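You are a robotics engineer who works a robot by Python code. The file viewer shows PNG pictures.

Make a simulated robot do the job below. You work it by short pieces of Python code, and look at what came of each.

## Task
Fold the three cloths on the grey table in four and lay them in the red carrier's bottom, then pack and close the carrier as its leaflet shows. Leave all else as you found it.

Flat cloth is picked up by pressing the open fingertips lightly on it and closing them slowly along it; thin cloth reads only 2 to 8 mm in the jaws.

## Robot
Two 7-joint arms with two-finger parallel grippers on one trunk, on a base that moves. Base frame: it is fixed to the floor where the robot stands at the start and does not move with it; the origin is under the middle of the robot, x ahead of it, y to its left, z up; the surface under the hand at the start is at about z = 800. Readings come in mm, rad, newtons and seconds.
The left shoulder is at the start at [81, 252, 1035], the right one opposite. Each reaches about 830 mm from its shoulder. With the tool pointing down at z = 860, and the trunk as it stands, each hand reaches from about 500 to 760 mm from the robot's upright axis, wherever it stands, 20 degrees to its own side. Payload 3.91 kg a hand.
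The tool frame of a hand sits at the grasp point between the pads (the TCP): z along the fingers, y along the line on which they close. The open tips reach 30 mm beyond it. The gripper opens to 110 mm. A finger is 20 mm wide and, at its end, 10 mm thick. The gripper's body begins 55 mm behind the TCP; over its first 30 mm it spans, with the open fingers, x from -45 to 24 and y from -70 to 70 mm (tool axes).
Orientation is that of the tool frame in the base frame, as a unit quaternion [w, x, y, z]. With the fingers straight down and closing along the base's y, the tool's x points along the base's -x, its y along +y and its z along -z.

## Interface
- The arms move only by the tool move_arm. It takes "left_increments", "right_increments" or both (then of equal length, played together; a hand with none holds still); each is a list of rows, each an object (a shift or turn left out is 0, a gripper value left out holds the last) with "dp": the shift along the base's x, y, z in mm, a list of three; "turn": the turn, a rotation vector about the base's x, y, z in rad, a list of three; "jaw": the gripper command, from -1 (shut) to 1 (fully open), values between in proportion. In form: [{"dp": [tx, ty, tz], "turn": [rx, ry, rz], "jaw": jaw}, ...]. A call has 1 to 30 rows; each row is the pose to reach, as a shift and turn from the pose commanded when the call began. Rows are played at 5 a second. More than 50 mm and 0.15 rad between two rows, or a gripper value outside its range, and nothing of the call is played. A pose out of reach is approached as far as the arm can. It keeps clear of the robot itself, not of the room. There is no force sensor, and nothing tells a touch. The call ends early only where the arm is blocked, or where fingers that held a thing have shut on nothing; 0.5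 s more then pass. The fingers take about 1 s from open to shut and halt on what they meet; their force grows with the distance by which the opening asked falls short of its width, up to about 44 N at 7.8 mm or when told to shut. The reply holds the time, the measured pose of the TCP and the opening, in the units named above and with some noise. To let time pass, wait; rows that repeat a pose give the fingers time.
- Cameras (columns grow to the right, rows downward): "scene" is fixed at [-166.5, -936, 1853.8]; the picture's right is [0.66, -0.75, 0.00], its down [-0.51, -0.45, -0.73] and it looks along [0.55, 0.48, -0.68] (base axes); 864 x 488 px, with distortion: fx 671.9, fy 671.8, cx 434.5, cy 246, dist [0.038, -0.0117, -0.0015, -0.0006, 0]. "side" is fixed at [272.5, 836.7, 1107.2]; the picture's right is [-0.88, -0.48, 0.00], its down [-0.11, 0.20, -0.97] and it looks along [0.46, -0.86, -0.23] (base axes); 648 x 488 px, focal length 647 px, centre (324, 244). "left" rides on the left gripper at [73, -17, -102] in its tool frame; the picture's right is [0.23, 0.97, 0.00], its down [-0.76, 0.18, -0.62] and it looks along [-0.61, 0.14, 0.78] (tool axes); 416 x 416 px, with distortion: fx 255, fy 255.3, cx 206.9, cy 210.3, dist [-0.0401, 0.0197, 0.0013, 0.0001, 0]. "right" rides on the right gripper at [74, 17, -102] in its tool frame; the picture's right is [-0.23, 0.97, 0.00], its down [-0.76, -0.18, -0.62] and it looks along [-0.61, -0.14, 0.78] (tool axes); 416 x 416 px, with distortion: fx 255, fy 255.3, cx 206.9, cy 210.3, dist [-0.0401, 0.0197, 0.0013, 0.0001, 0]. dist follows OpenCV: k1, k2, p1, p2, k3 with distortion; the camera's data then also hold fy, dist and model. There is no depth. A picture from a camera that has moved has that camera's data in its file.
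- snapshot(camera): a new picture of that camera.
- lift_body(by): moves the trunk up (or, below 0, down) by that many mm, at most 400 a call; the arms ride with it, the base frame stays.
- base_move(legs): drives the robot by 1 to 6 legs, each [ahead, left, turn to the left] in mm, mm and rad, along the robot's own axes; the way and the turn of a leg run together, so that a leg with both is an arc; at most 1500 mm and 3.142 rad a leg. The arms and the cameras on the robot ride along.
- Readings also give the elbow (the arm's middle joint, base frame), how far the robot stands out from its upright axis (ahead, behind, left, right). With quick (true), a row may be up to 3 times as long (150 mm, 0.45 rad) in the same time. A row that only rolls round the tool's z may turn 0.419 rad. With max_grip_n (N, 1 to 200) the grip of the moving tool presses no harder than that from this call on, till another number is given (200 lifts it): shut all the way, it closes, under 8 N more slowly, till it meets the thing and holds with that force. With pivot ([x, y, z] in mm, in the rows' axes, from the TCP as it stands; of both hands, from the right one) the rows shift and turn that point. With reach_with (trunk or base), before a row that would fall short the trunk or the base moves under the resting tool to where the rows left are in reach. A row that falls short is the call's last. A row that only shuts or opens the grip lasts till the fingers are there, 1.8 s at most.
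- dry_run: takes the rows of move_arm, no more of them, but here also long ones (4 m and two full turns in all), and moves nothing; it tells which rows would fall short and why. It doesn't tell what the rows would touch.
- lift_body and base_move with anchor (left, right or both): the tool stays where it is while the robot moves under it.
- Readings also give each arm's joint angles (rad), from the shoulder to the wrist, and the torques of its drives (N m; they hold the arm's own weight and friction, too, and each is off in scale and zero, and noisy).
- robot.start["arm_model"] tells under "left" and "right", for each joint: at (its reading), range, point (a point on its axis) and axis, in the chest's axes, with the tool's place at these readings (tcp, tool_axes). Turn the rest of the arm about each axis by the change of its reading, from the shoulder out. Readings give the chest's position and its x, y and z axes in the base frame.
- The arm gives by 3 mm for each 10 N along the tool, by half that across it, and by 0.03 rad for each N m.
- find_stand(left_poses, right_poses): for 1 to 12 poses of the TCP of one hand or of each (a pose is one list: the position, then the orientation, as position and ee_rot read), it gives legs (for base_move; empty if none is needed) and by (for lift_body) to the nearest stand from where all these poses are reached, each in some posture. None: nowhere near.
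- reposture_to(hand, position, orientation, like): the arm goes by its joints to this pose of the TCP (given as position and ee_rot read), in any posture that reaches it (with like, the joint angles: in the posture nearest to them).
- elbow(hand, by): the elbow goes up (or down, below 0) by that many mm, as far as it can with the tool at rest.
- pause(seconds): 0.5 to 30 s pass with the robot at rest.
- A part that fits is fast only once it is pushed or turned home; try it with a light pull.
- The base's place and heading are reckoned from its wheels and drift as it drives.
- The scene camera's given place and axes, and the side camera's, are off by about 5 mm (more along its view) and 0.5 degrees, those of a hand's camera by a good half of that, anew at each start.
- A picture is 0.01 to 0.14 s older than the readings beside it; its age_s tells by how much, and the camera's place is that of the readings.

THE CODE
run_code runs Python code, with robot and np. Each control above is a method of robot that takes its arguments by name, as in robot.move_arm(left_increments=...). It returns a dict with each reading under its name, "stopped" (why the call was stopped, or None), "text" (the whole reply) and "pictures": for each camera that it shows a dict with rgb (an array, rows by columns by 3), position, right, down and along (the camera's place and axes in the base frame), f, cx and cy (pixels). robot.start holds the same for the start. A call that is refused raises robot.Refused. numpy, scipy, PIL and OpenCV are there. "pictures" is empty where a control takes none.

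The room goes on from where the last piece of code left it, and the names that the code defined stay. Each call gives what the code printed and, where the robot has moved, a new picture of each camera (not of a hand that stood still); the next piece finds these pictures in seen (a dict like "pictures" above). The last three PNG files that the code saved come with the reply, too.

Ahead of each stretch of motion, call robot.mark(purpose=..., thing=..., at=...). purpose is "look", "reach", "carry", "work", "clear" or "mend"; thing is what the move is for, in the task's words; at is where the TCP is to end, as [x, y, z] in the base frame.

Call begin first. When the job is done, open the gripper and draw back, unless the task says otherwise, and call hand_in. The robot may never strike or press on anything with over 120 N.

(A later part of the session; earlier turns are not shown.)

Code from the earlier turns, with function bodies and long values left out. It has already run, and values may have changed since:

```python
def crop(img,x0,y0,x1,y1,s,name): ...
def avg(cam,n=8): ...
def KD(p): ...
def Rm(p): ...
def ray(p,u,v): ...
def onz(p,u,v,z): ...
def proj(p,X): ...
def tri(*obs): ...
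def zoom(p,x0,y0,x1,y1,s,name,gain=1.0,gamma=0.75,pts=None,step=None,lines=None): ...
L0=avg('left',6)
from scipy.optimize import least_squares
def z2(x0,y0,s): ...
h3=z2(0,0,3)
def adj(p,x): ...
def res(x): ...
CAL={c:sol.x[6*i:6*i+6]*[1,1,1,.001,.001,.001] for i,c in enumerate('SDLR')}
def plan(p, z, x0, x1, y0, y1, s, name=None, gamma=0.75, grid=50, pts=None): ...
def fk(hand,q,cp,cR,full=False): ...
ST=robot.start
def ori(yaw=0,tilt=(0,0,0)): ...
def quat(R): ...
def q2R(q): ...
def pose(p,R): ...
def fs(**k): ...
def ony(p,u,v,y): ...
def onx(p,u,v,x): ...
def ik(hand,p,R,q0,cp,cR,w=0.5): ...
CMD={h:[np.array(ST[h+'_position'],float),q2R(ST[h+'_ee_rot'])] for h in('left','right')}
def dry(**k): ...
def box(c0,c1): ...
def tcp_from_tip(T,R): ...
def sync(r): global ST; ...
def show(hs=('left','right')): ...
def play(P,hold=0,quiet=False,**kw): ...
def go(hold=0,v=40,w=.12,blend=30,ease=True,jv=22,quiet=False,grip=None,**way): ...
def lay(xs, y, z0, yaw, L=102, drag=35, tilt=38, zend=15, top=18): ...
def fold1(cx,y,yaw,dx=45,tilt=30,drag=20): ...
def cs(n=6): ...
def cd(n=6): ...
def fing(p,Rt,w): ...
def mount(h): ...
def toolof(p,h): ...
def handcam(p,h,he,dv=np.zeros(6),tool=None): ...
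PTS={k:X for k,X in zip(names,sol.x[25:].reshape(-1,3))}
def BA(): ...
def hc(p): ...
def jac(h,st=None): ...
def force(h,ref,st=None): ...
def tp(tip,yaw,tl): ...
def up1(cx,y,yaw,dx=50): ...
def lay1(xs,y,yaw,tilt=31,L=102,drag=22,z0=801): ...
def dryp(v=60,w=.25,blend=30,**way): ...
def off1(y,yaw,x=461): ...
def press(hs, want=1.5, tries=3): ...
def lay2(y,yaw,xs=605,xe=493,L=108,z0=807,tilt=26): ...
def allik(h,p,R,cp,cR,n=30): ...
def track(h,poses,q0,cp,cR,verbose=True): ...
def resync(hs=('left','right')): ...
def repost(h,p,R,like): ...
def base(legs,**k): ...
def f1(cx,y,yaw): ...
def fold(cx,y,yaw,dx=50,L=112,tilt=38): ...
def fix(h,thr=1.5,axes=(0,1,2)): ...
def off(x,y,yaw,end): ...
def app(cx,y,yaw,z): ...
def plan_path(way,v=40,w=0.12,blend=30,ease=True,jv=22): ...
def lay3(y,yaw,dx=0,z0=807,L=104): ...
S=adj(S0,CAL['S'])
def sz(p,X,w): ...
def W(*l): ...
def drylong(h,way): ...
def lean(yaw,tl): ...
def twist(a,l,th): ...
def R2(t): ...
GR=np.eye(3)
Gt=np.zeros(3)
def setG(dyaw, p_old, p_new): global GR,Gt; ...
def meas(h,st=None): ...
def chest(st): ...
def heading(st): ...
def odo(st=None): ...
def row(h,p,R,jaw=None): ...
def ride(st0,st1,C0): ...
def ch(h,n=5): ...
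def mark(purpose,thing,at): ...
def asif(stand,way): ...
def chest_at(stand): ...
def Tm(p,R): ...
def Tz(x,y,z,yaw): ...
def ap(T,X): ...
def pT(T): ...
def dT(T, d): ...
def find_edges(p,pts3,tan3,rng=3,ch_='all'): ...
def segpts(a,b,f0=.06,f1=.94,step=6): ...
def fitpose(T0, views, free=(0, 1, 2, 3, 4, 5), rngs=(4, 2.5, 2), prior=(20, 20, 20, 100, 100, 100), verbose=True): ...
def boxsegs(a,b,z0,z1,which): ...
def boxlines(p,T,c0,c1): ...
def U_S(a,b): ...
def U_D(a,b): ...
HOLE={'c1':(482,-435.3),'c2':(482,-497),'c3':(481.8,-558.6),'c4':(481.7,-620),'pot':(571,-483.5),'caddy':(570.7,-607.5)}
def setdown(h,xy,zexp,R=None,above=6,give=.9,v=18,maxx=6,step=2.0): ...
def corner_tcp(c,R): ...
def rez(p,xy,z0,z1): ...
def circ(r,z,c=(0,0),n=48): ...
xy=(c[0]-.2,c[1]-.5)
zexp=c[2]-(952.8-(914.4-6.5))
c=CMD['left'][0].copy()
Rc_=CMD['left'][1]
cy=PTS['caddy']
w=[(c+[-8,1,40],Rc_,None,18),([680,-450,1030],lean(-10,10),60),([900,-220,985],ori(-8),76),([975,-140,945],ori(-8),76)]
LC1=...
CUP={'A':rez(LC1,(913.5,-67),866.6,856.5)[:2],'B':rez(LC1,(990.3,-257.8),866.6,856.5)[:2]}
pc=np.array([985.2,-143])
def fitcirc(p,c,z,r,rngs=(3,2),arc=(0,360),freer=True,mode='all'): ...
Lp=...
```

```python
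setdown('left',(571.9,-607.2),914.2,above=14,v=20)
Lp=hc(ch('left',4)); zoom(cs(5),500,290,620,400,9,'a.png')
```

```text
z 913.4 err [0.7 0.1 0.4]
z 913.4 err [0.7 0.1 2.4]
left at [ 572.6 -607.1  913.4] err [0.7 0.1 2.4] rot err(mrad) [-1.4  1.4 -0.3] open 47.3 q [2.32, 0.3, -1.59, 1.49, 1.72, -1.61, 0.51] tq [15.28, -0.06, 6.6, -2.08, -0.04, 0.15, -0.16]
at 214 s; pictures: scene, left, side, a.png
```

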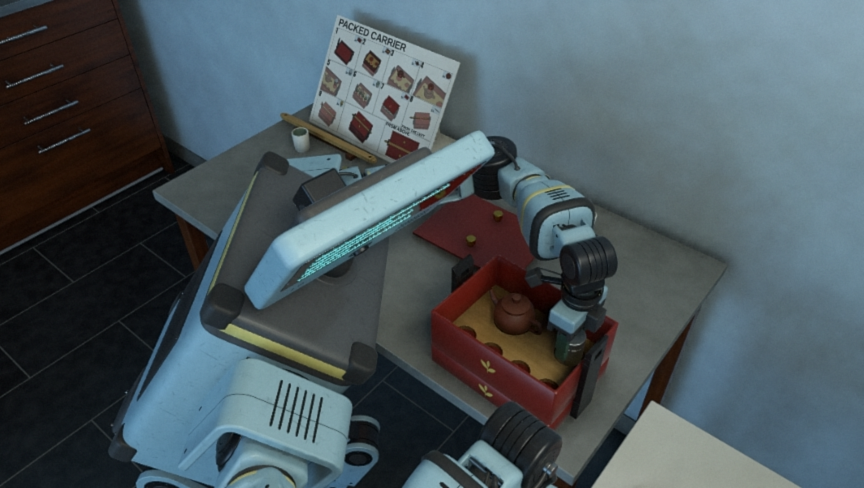

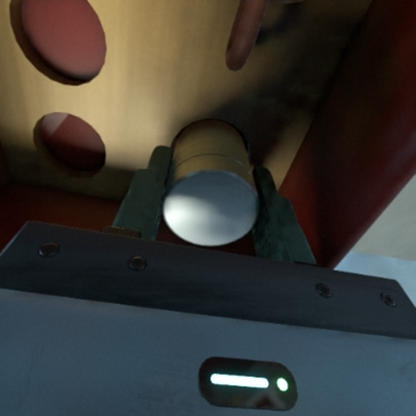

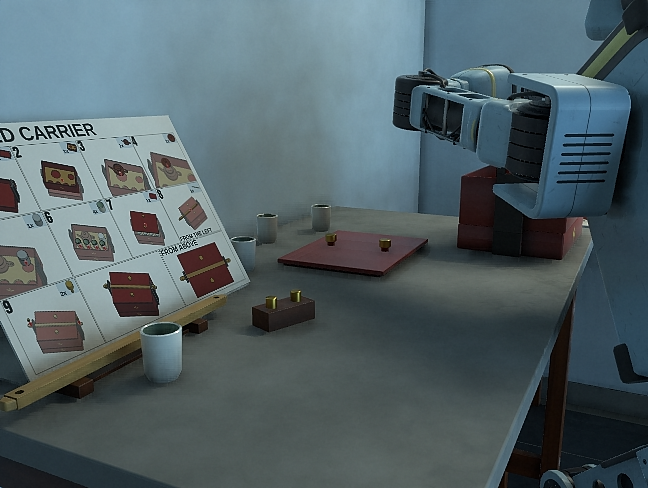

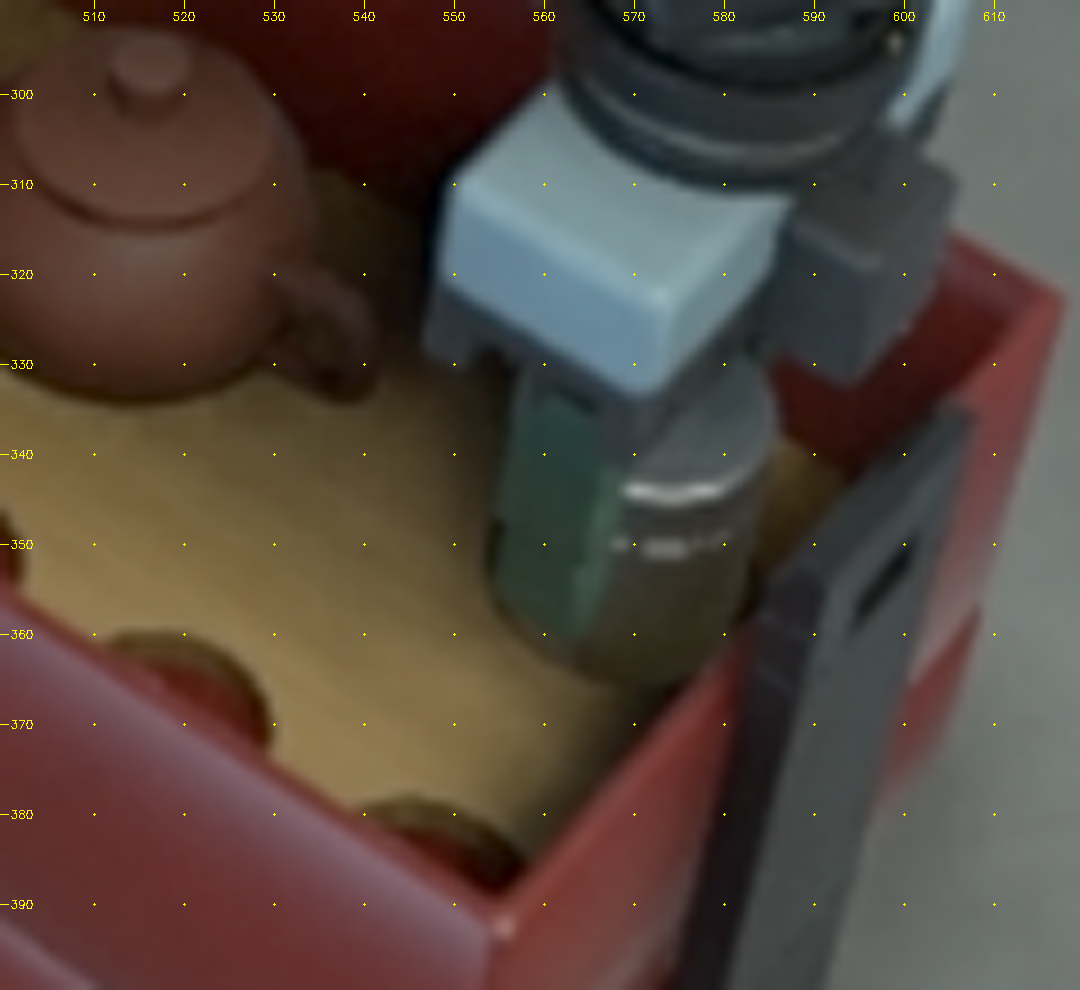

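```python
print('side box',[ony(S,u,v,-652) for u,v in((596,319),(605,310),(594,332))])
GB=[([-26,-57,-112],[26,57,-57]),([-46,-20,-100],[-24,20,-60]),([62,-42,-135],[105,3,-92]),([-45,-45,-235],[45,45,-112])]
def clearance(p,R,w,obs):
    import itertools
    bx=GB+[([-10,s*w/2,5],[10,s*(w/2+10),30]) for s in(1,-1)]+[([-10,s*w/2,-48],[10,s*(w/2+16),5]) for s in(1,-1)]+[([-12,s*w/2,-57],[12,s*(w/2+18),-48]) for s in(1,-1)]
    out={}
    for i,(a,b) in enumerate(bx):
        g=np.array(list(itertools.product(*[np.linspace(u,v,9) for u,v in zip(a,b)])))@R.T+p
        for n,o in obs.items():
            if len(o)==2: d=np.linalg.norm(np.maximum(0,np.maximum(np.array(o[0])-g,g-np.array(o[1]))),axis=1).min()
            else: d=np.hypot(np.maximum(0,np.linalg.norm(g[:,:2]-o[:2],axis=1)-o[2]),np.maximum(0,g[:,2]-o[3])).min()
            if n not in out or d<out[n][0]: out[n]=(round(float(d),1),i)
    return {k:v for k,v in out.items() if v[0]<15}
OB={'upL':([506,-393,800],[558,-380,987.5]),'upR':([506,-676,800],[558,-662,987.5]),'front':([432,-662,800],[438.5,-393,944.5]),'left':([432,-400,800],[631,-393,944.5]),'right':([432,-662,800],[631,-655.5,944.5]),'pot':(571,-484,40,935),'caddy':(572,-607.5,24,924)}
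for k,yaws in(('c4',(-45,-60,-70,-90,-110,-130)),('c3',(-45,-60,-90)),('c1',(-70,-90,-110,-120,-135))):
    for y in yaws: print(k,y,clearance(np.r_[HOLE[k],921],ori(y),53,dict(OB,**{n:(*HOLE[n],22,914) for n in('c1','c2','c3','c4') if n!=k})))
c=CMD['left'][0].copy(); cc=PTS['cupC']
mark('clear','tea caddy',[572,-607,1000])
go(left=[(None,None,58)],jv=200,quiet=True)
mark('reach','first cup',[952,-417,864])
go(left=[([572,-607,995],None,None,25),([720,-550,1010],ori(-70),66),([950,-417,935],ori(-40),66)],v=42,blend=40)
Lp=hc(ch('left',6)); LD1=Lp
print(fitcirc(Lp,(952,-418),856.5,22,rngs=(6,3,2)))
plan(Lp,856.5,900,1010,-480,-360,6,'a.png',grid=10,pts=[cc])
```

```text
side box [array([ 550.5, -652. , 1016.4]), array([ 579.4, -652. , 1014.1]), array([ 555.6, -652. ,  978.7])]
c4 -45 {'upR': (2.4, 1), 'front': (6.1, 7), 'right': (0.0, 7), 'c3': (11.5, 6)}
c4 -60 {'upR': (2.5, 1), 'front': (1.4, 7), 'right': (5.6, 7)}
c4 -70 {'upR': (2.2, 1), 'front': (0.0, 7), 'right': (11.6, 7)}
c4 -90 {'upR': (4.3, 1), 'front': (0.7, 7)}
c4 -110 {'upR': (0.0, 0), 'front': (0.0, 7), 'right': (11.6, 6)}
c4 -130 {'upR': (0.0, 0), 'front': (4.2, 7), 'right': (0.5, 6)}
c3 -45 {'front': (6.2, 7), 'c2': (11.6, 6), 'c4': (11.5, 7)}
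c3 -60 {'front': (1.5, 7)}
c3 -90 {'front': (0.8, 7)}
c1 -70 {'upL': (0.0, 0), 'front': (0.1, 7), 'left': (11.4, 6)}
c1 -90 {'front': (1.0, 7)}
c1 -110 {'front': (0.1, 7), 'left': (11.4, 7)}
c1 -120 {'front': (1.7, 7), 'left': (5.4, 7)}
c1 -135 {'front': (6.4, 7), 'left': (0.0, 7), 'c2': (11.8, 6)}
rows 15 clock 217.6 chest [226.3, -274.4, 1049.9]
left at [ 950.5 -416.7  934.6] err [ 0.5  0.3 -0.4] rot err(mrad) [-3.8  1.3 -5.4] open 66.0 q [2.33, 0.81, -1.62, 0.93, 1.62, -1.7, 0.32] tq [17.91, -1.56, 6.47, -0.81, -0.2, -0.03, -0.1]
(array([ 949.5, -417. ]), 20.08, 53, 0.29)
at 218 s; pictures: scene, left, side, a.png
```

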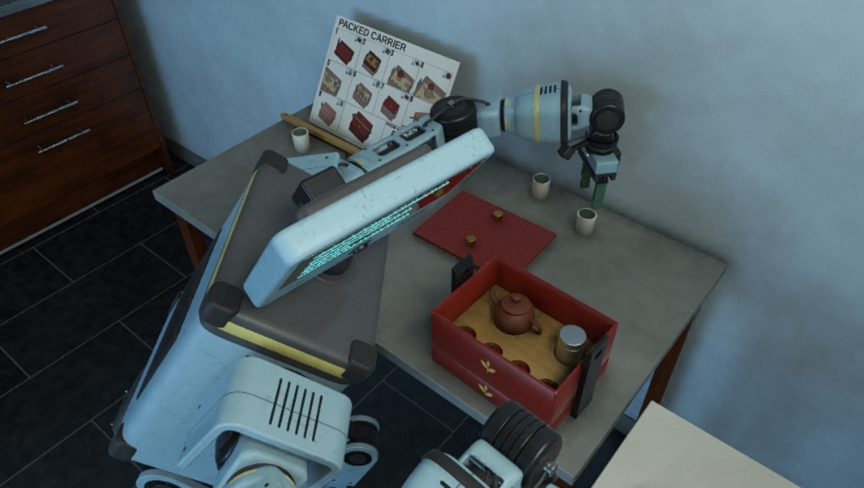

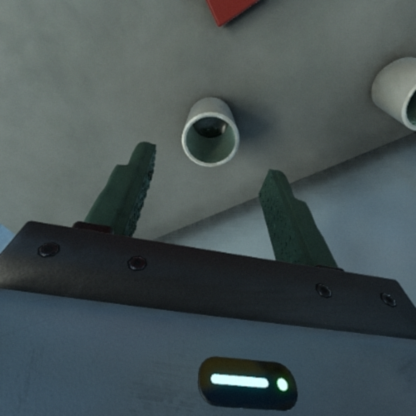

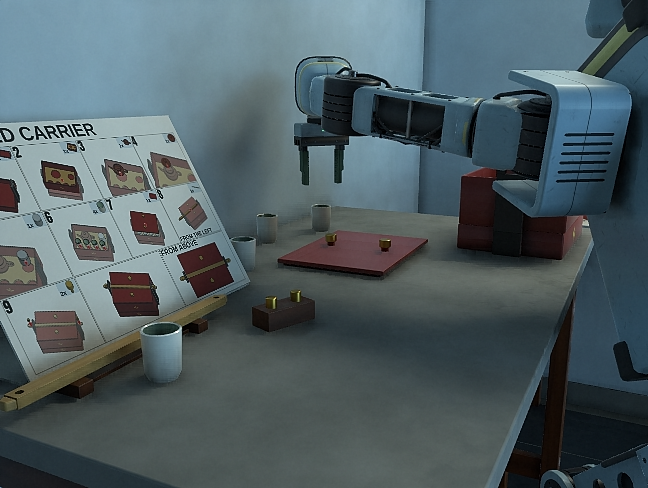

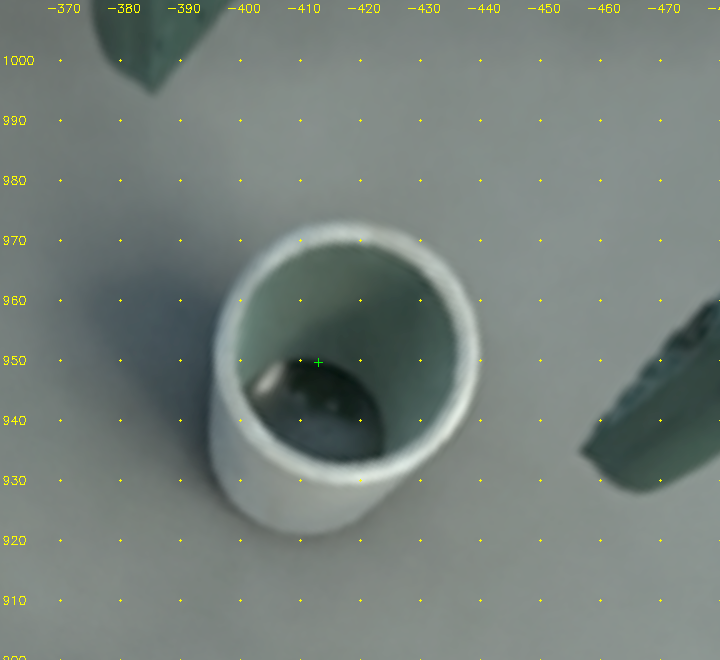

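```python
ct=handcam(L0,'left',CAL['left'],tool=(np.zeros(3),np.eye(3)))
print([onx(ct,u,v,9.5) for u,v in((149.5,171),(159,171),(182,152),(166,148),(180,177))],'opening 35')
print([onx(ct,*h3(X,Y),9.5) for X,Y in((392,506),(418,504),(372,570),(316,675),(288,682),(403,700),(503,437))],'opening 52')
zoom(LD1,60,130,340,275,4,'a.png',gain=1.5)
```

```text
[array([  9.5, -32.3,   0.6]), array([  9.5, -28. ,   2.3]), array([  9.5, -18.8,  27.3]), array([  9.5, -28. ,  28. ]), array([  9.5, -17.6,   0.7])] opening 35
[array([  9.5, -41.2,  -0.3]), array([  9.5, -37.6,   1.8]), array([  9.5, -39.8, -17.6]), array([  9.5, -40.5, -39.6]), array([  9.5, -43.1, -41.5]), array([  9.5, -30.2, -41.2]), array([  9.5, -27.9,  31.9])] opening 52
at 218 s; pictures: a.png
```

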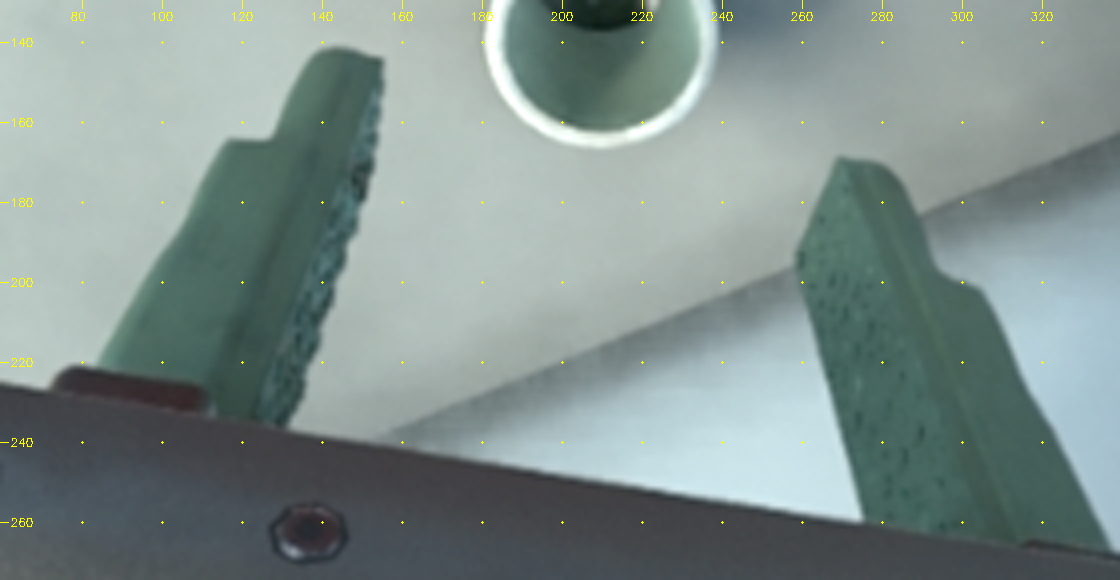

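```python
import inspect
show()
print(CMD)
```

```text
left at [ 950.5 -416.7  934.6] err [ 0.5  0.3 -0.4] rot err(mrad) [-3.8  1.3 -5.4] open 66.0 q [2.33, 0.81, -1.62, 0.93, 1.62, -1.7, 0.32] tq [17.91, -1.56, 6.47, -0.81, -0.2, -0.03, -0.1]
right at [ 188.2 -742.7 1010.3] err [-0.1  0.7  0.5] rot err(mrad) [0. 0. 0.] open 40.5 q [-0.06, 1.99, 1.02, 2.08, 2.01, -1.67, -0.22] tq [10.95, 6.76, 7.65, -3.3, 0.02, -0.05, -0.04]
{'left': [array([ 950., -417.,  935.]), array([[-0.8,  0.6,  0. ],
       [ 0.6,  0.8,  0. ],
       [ 0. ,  0. , -1. ]])], 'right': [array([ 188.3, -743.4, 1009.8]), array([[-1. , -0.2, -0. ],
       [-0.2,  1. , -0. ],
       [ 0. , -0. , -1. ]])]}
at 218 s; pictures: none, as the robot has not moved
```

```python
L=hc(ch('left',5)); s1=cs(5)
zoom(L,0,0,416,416,2,'a.png',lines=[proj(L,np.array([[951+22.15*np.cos(a),-417.8+22.15*np.sin(a),856.5] for a in np.linspace(0,6.3,40)]))])
zoom(s1,200,20,864,488,1.8,'b.png')
print(GR,Gt,HOLE,CUP,OB,GB)
```

```text
[[ 1. -0.  0.]
 [ 0.  1.  0.]
 [ 0.  0.  1.]] [-5.5  2.8  0. ] {'c1': (482, -435.3), 'c2': (482, -497), 'c3': (481.8, -558.6), 'c4': (481.7, -620), 'pot': (571, -483.5), 'caddy': (570.7, -607.5)} {'A': array([914.4, -62.5]), 'B': array([ 995.4, -263.8])} {'upL': ([506, -393, 800], [558, -380, 987.5]), 'upR': ([506, -676, 800], [558, -662, 987.5]), 'front': ([432, -662, 800], [438.5, -393, 944.5]), 'left': ([432, -400, 800], [631, -393, 944.5]), 'right': ([432, -662, 800], [631, -655.5, 944.5]), 'pot': (571, -484, 40, 935), 'caddy': (572, -607.5, 24, 924)} [([-26, -57, -112], [26, 57, -57]), ([-46, -20, -100], [-24, 20, -60]), ([62, -42, -135], [105, 3, -92]), ([-45, -45, -235], [45, 45, -112])]
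at 218 s; pictures: a.png, b.png
```

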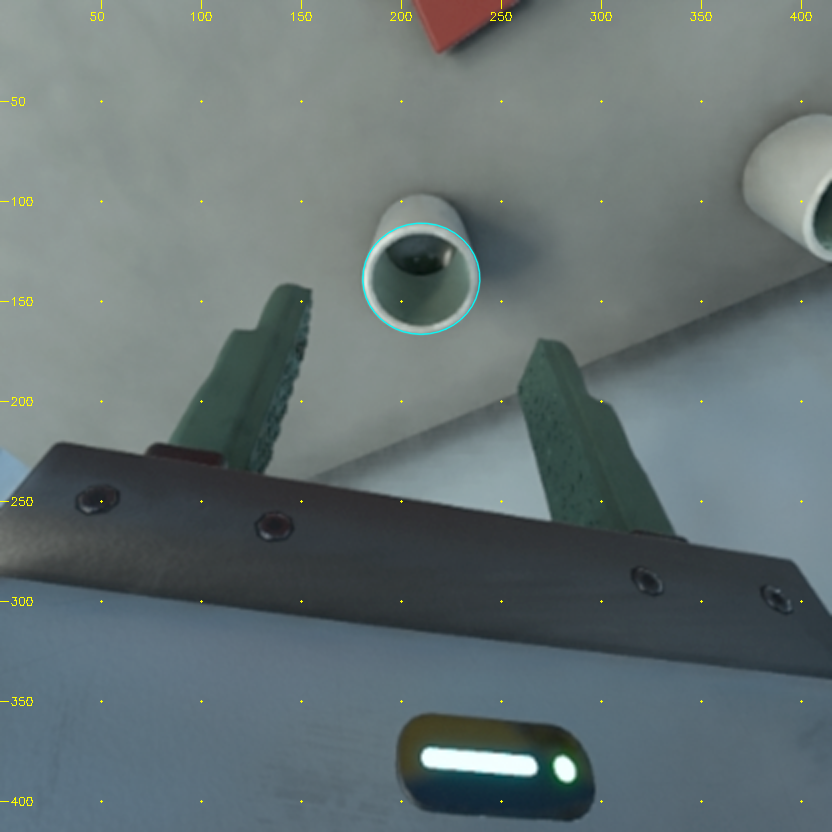

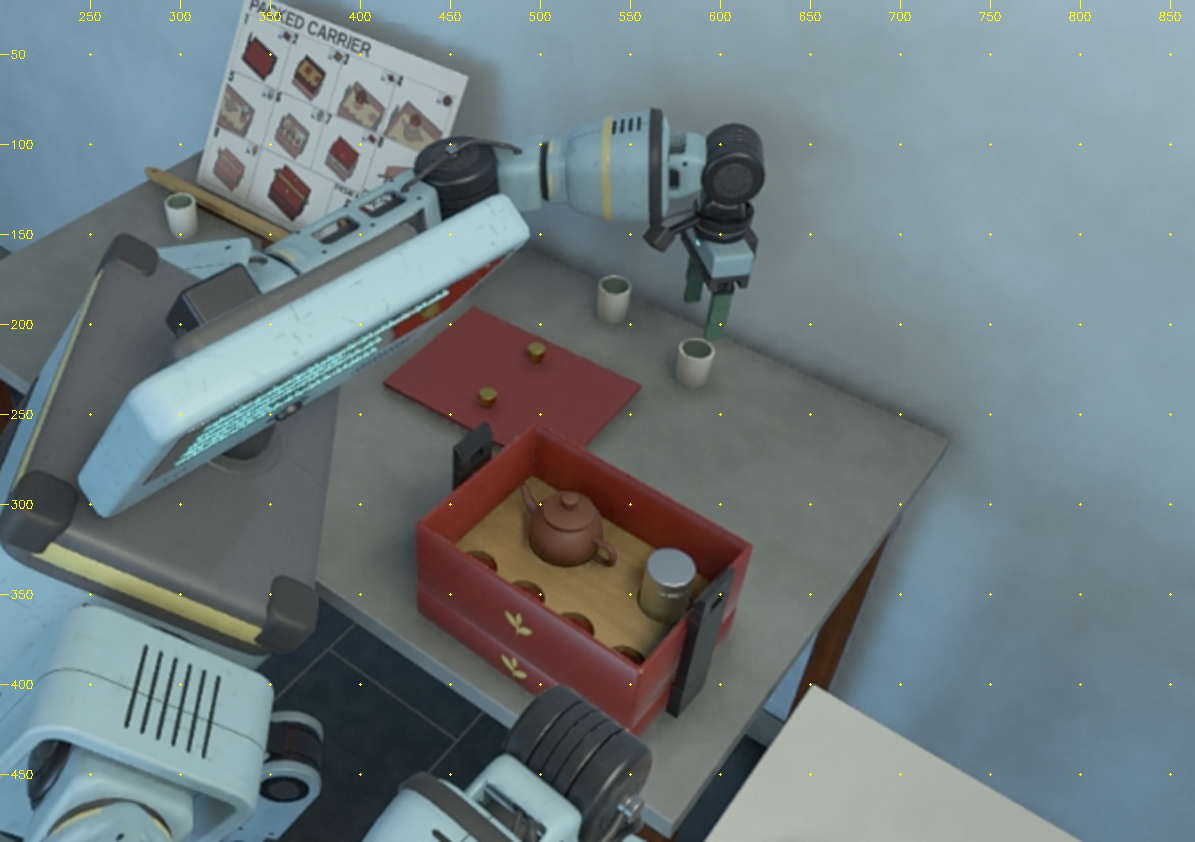

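```python
zoom(L,170,85,250,175,9,'a.png',gamma=.6)
for hn,yaws in [('c4',(-40,-50,-55,-60,-90)),('c3',(-40,-50,-60,-90)),('c2',(-40,-50,-60,-90)),('c1',(-90,-110,-120,-125))]:
    ob=dict(OB)
    order=['c4','c3','c2','c1']
    for k in order[:order.index(hn)]: ob[k]=(*HOLE[k],22.2,913)
    for y in yaws: print(hn,y,clearance(np.array([*HOLE[hn],923.5]),ori(y),51,ob))
print(L['tool'])
```

```text
c4 -40 {'upR': (0.9, 1), 'front': (8.9, 7), 'right': (0.0, 7)}
c4 -50 {'upR': (2.4, 1), 'front': (5.0, 7), 'right': (1.2, 7)}
c4 -55 {'upR': (2.5, 1), 'front': (3.5, 7), 'right': (3.5, 7)}
c4 -60 {'upR': (2.5, 1), 'front': (2.3, 7), 'right': (6.1, 7)}
c4 -90 {'upR': (4.3, 1), 'front': (1.7, 7)}
c3 -40 {'front': (9.0, 7), 'c4': (9.4, 5)}
c3 -50 {'front': (5.1, 7)}
c3 -60 {'front': (2.4, 7)}
c3 -90 {'front': (1.8, 7)}
c2 -40 {'front': (9.2, 7), 'c3': (9.5, 5)}
c2 -50 {'front': (5.3, 7), 'pot': (11.1, 6)}
c2 -60 {'front': (2.6, 7), 'pot': (8.1, 6)}
c2 -90 {'front': (2.0, 7), 'pot': (7.6, 6)}
c1 -90 {'front': (2.0, 7)}
c1 -110 {'front': (1.1, 7), 'left': (11.7, 7)}
c1 -120 {'front': (2.6, 7), 'left': (5.9, 7)}
c1 -125 {'front': (3.8, 7), 'left': (3.3, 7)}
(array([ 949.8, -416.8,  934.8]), array([[-0.8,  0.6, -0. ],
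       [ 0.6,  0.8, -0. ],
       [-0. , -0. , -1. ]]))
at 218 s; pictures: a.png
```

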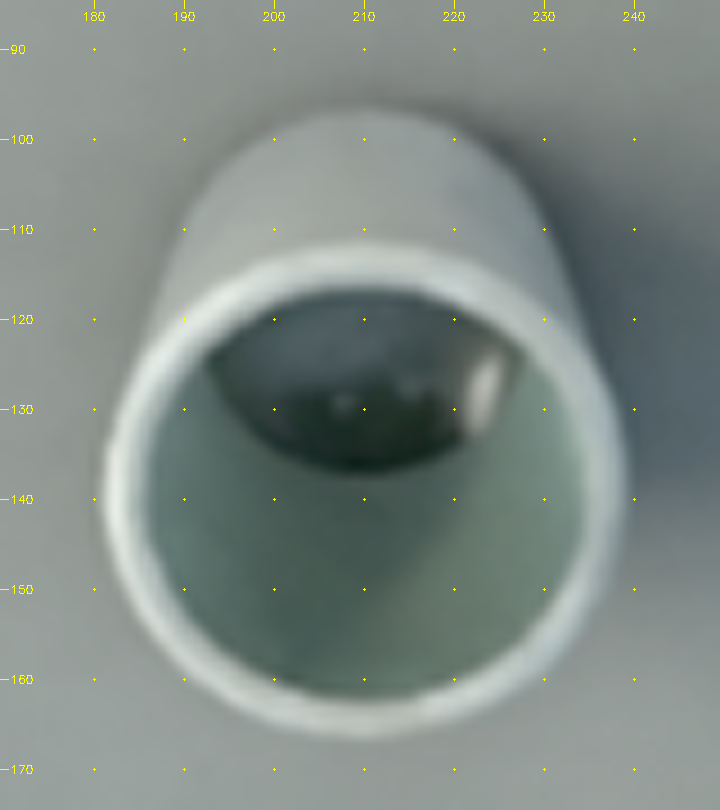

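```python
mark('reach','first cup',(951,-417.8,871))
go(left=[((951,-417.8,871),None,62)],v=25)
go(left=[(None,None,0)],jv=200,grip=16,hold=2)
L=hc(ch('left',3))
print(fitcirc(L,(951,-417.8),856.5,22.15,rngs=(2,1.5)))
zoom(L,100,80,330,300,4,'a.png',lines=[proj(L,np.array([[951+22.15*np.cos(a),-417.8+22.15*np.sin(a),856.5] for a in np.linspace(0,6.3,40)]))])
dryp(left=[((935,-425,930),None),((730,-515,1040),ori(-50)),((482,-620,1040),ori(-55)),((482,-620,928),ori(-55))])
```

```text
rows 4 clock 218.9 chest [226.3, -274.6, 1049.7]
left at [ 950.9 -417.7  870.8] err [-0.1  0.1 -0.2] rot err(mrad) [-0.6 -1.9 -3.6] open 63.2 q [2.22, 0.83, -1.61, 0.97, 1.6, -1.6, 0.34] tq [17.18, 0.21, 7.08, -0.76, -0.14, 0.08, -0.06]
rows 3 clock 221.0 chest [226.4, -274.6, 1049.7]
left at [ 951.  -417.6  870.7] err [ 0.   0.2 -0.3] rot err(mrad) [-0.6 -1.9 -3.6] open 42.8 q [2.22, 0.83, -1.61, 0.97, 1.6, -1.6, 0.34] tq [17.47, -0.37, 7.18, -1.07, -0.14, 0.0, -0.11]
(array([ 950.9, -418.2]), 21.9, 47, 0.08)
dry 12 every row is in reach
at 221 s; pictures: scene, left, side, a.png
```

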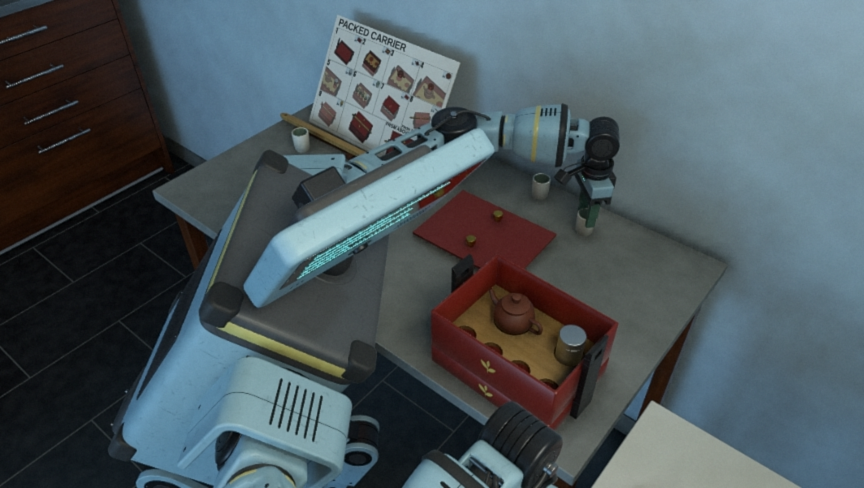

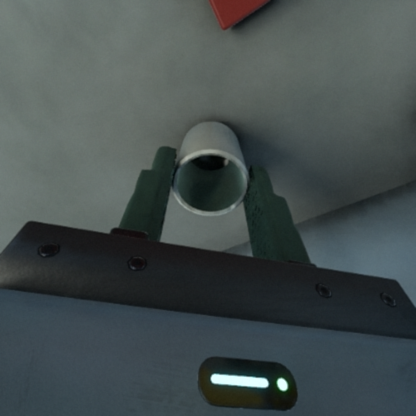

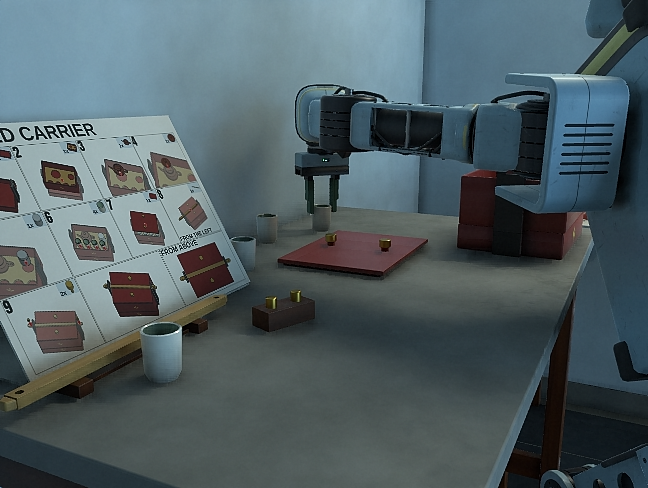

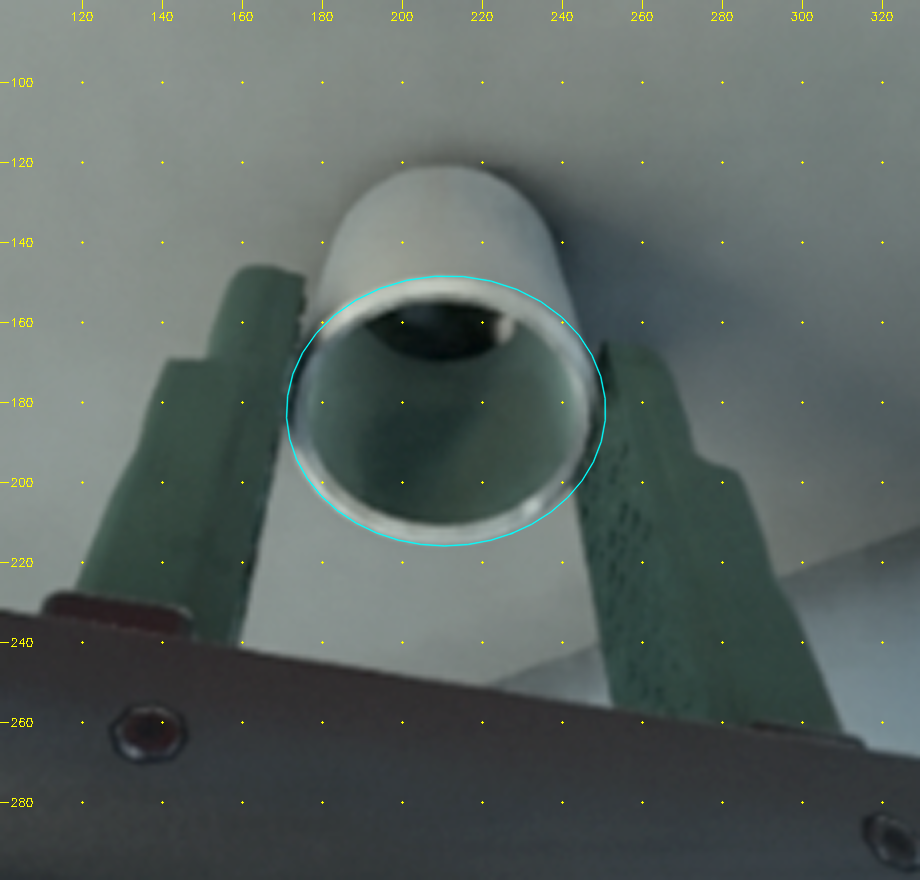

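```python
mark('carry','first cup',(482,-620.3,927))
go(left=[((945,-420,925),None,None,25),((740,-510,1040),ori(-48),None,45),((482.3,-620.3,1040),ori(-55),None,45),((482.3,-620.3,985),ori(-55),None,25)],blend=45)
L=hc(ch('left',5)); print(ST['left_elbow'] if 'left_elbow' in ST else [k for k in ST if 'elbow' in k])
def ring(p,c,z,r): return proj(p,np.array([[c[0]+r*np.cos(a),c[1]+r*np.sin(a),z] for a in np.linspace(0,2*np.pi,50)]))
zt=L['tool'][0][2]
print('cup',fitcirc(L,L['tool'][0][:2],zt-14.2,21.9,rngs=(2,1.5)),L['tool'][0])
zoom(L,60,0,360,280,3.3,'a.png',gamma=.55,lines=[ring(L,HOLE[k],868,22.5) for k in('c3','c4')])
```

```text
rows 18 clock 225.0 chest [226.8, -275.0, 1046.8]
left at [ 482.1 -620.4  984.5] err [-0.2 -0.1 -0.5] rot err(mrad) [ 1.8 -0.9  0.3] open 42.8 q [2.45, 0.11, -1.53, 1.43, 1.85, -1.68, 1.27] tq [16.92, 1.37, 8.11, -3.19, -0.14, 0.03, -0.17]
[636.1, -390.0, 1133.1]
cup (array([ 481.8, -620.8]), 21.92, 46, 0.08) [ 481.7 -620.4  984.5]
at 225 s; pictures: scene, left, side, a.png
```

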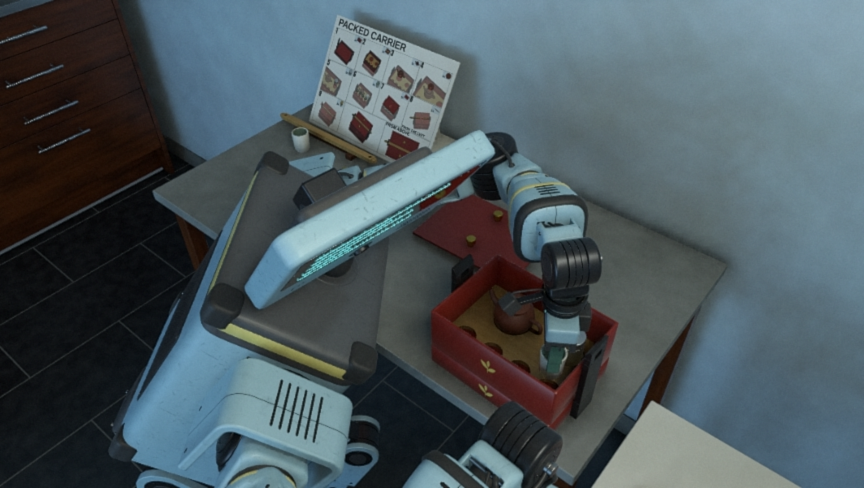

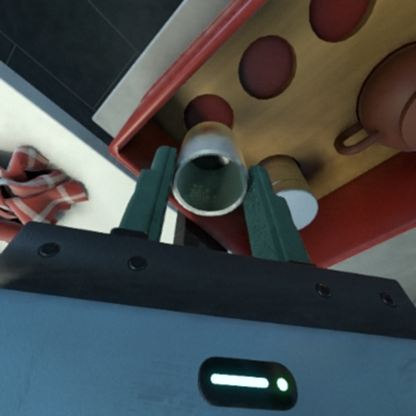

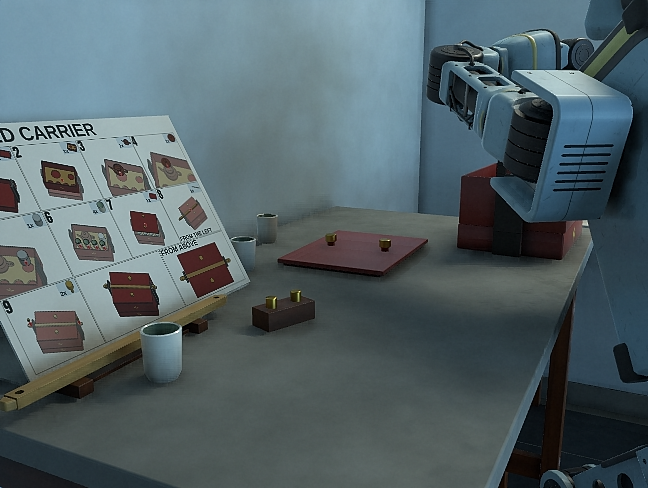

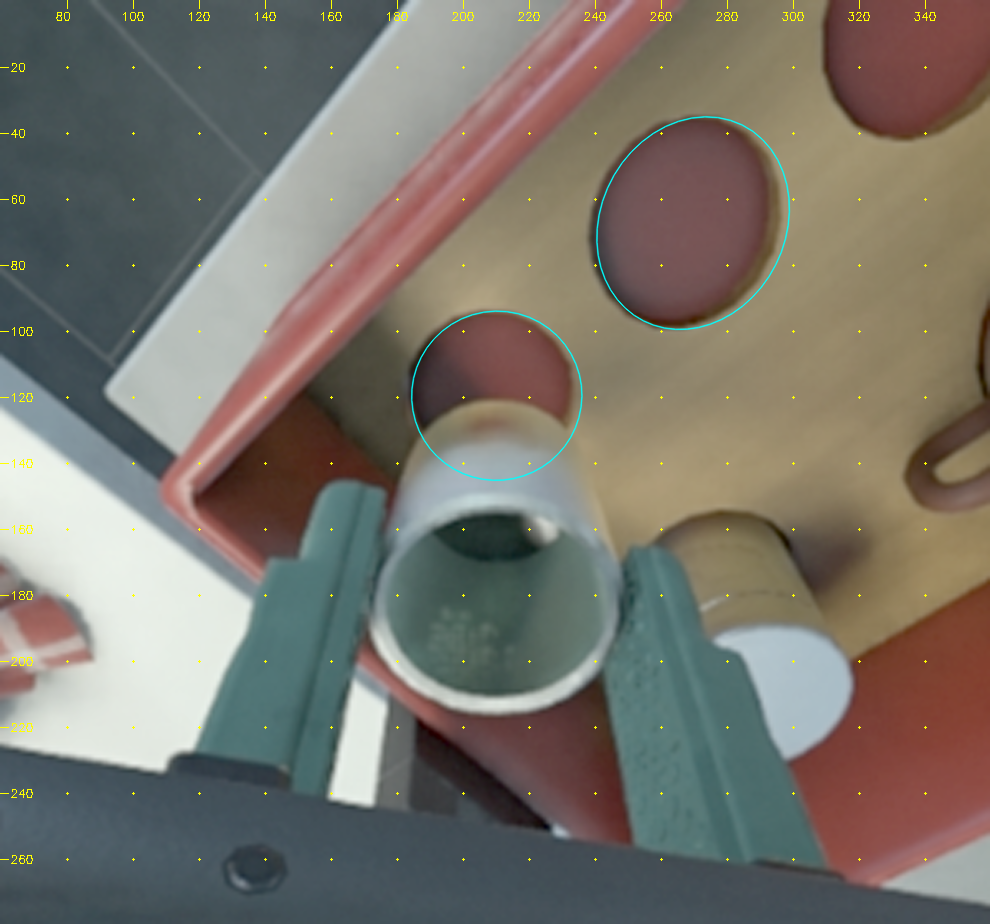

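```python
plan(L,868,440,540,-660,-470,6,'a.png',gamma=.55,grid=10,pts=[(HOLE[k][0]+22.5*np.cos(a),HOLE[k][1]+22.5*np.sin(a)) for k in('c2','c3','c4') for a in np.arange(0,6.2,np.pi/4)])
for k in ('c2','c3'): print(k,fitcirc(L,HOLE[k],868,22.5,rngs=(2.5,1.5)))
print(fitcirc(L,HOLE['c4'],868,22.5,rngs=(2.5,1.5),arc=(30,220)))
```

```text
c2 (array([ 480.7, -498.7]), 22.28, 31, 0.08)
c3 (array([ 480.5, -559.8]), 22.34, 60, 0.07)
(array([ 480.2, -620.8]), 21.93, 32, 0.07)
at 225 s; pictures: a.png
```

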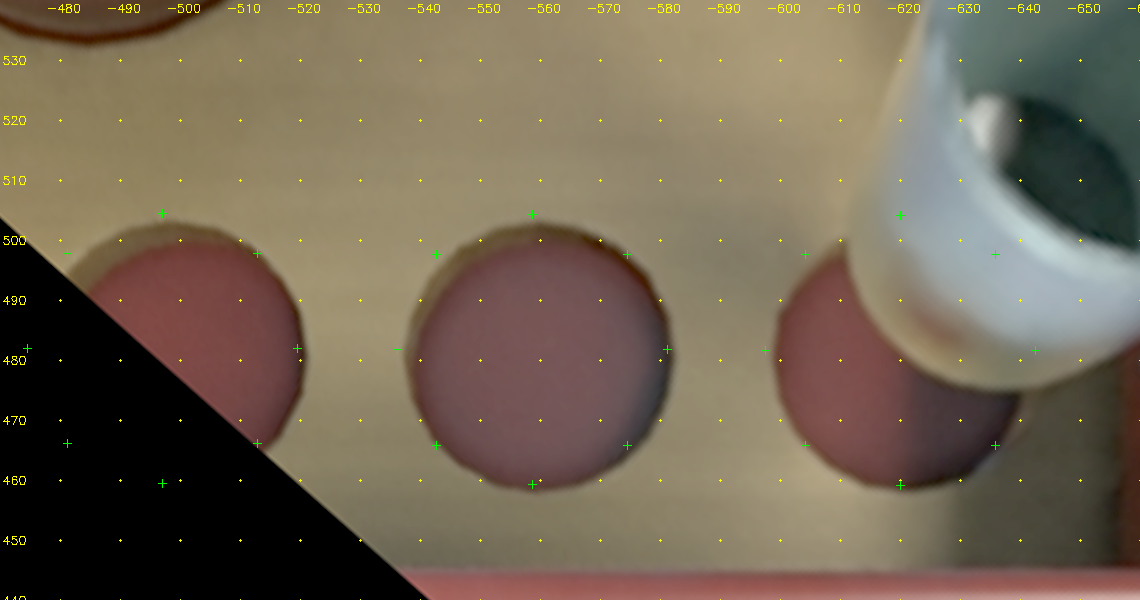

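```python
setdown('left',(481.1,-620.7),927.2,above=14,v=16)
L=hc(ch('left',3)); zt=L['tool'][0][2]
print('cup',fitcirc(L,L['tool'][0][:2],zt-14.2,21.9,rngs=(2,1.5)),L['tool'][0])
zoom(L,60,0,360,280,3.3,'a.png',gamma=.55,lines=[ring(L,c,868,22.5) for c in((480.5,-559.8),(480.5,-621))])
```

```text
z 926.6 err [0.  0.  0.6]
z 926.5 err [0.  0.1 2.5]
left at [ 481.1 -620.6  926.5] err [0.  0.1 2.5] rot err(mrad) [-1.8  0.9  0.3] open 42.8 q [2.37, 0.13, -1.59, 1.49, 1.78, -1.59, 1.3] tq [13.91, 0.88, 6.49, -1.32, -0.2, 0.29, -0.06]
cup (array([ 480.8, -621.1]), 21.92, 51, 0.1) [ 480.9 -620.6  926.7]
at 227 s; pictures: scene, left, side, a.png
```

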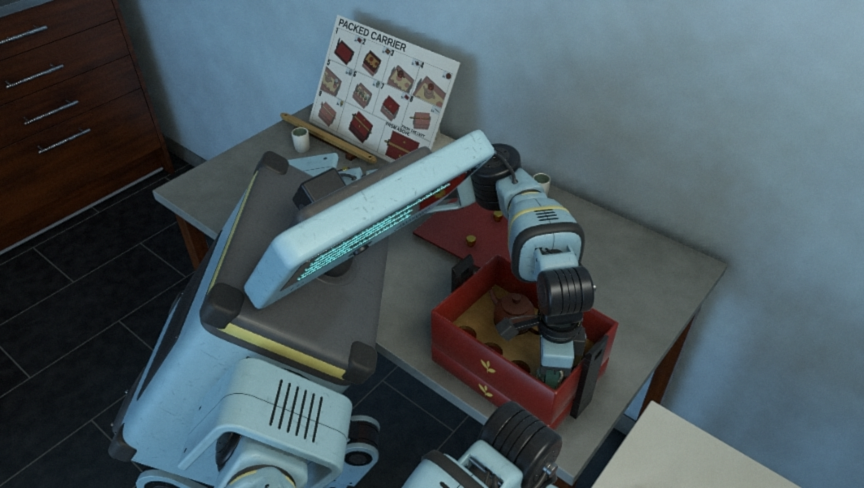

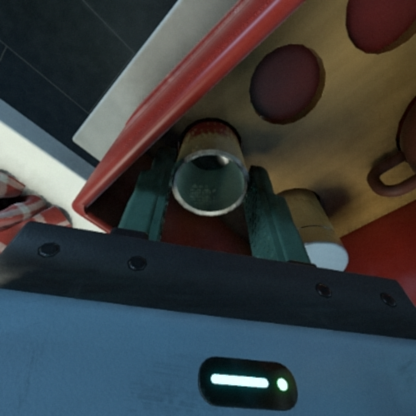

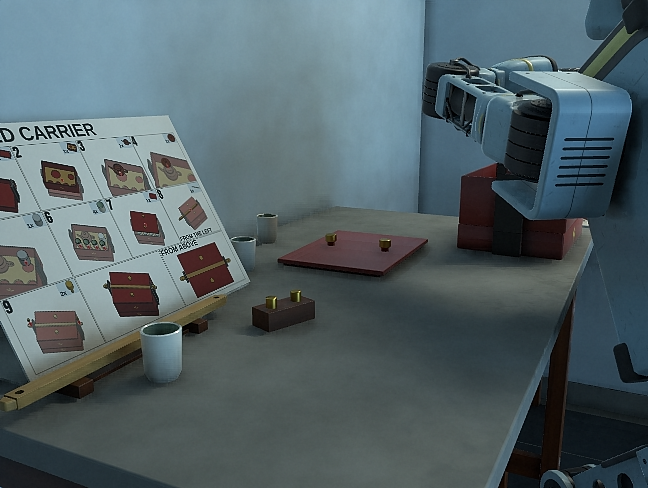

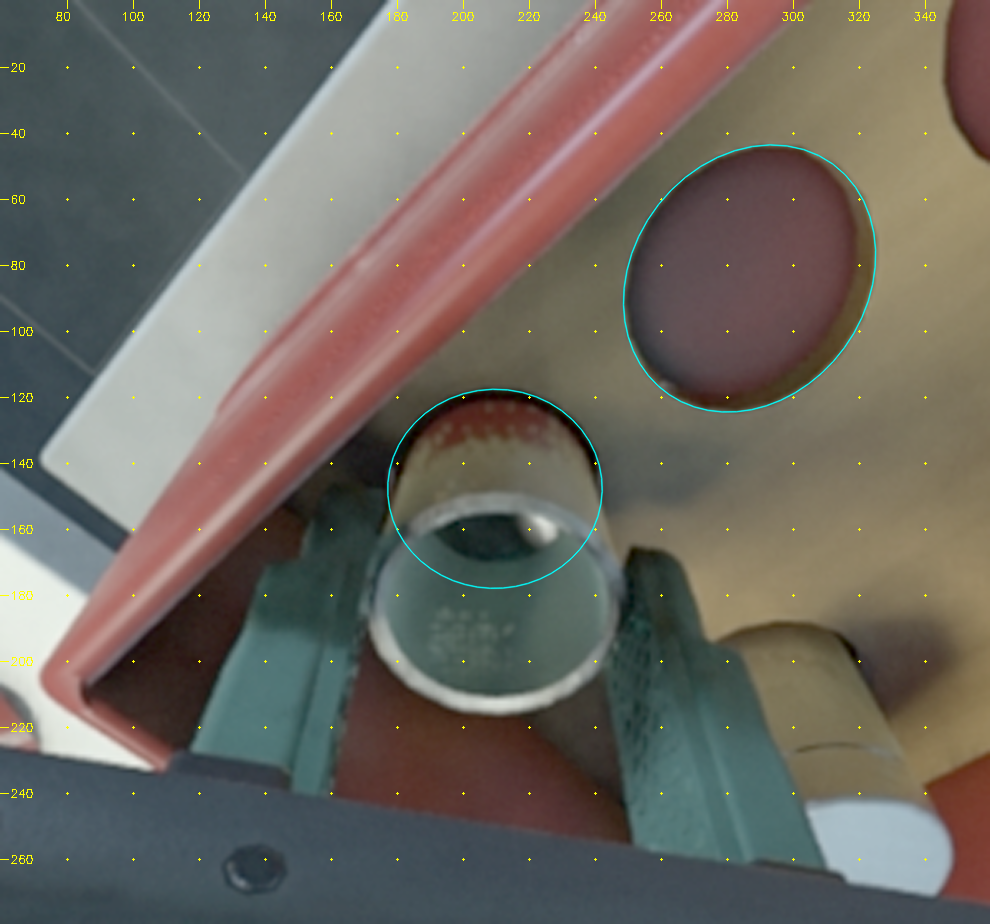

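```python
CMD['left'][0][2]=925.6
mark('clear','first cup',(481,-620.7,1000))
go(left=[(None,None,51)],jv=200,hold=1,quiet=True)
way=[((481.1,-620.7,965),None,51,20),((490,-612,1010),None,None,35),((760,-440,1015),ori(-32),66,48),((993,-264,930),ori(-8),66,45)]
if dryp(left=way):
    mark('reach','second cup',(995,-264,871))
    go(left=way,blend=45)
    L=hc(ch('left',5))
    r=fitcirc(L,CUP['B'],856.5,22.1,rngs=(3,2,1.5)); print(r)
    zoom(L,100,40,330,260,4,'a.png',lines=[ring(L,r[0],856.5,r[1])])
```

```text
dry 17 every row is in reach
rows 18 clock 232.3 chest [226.9, -275.3, 1045.0]
left at [ 993.4 -263.   928.1] err [ 0.4  1.  -1.9] rot err(mrad) [ 4.1  1.8 -3.3] open 66.0 q [2.41, 1.14, -1.68, 1.08, 1.61, -1.72, 0.68] tq [13.28, -2.95, 7.11, -0.86, -0.22, -0.1, -0.06]
(array([ 994.6, -263.3]), 21.93, 60, 0.11)
at 232 s; pictures: scene, left, side, a.png
```

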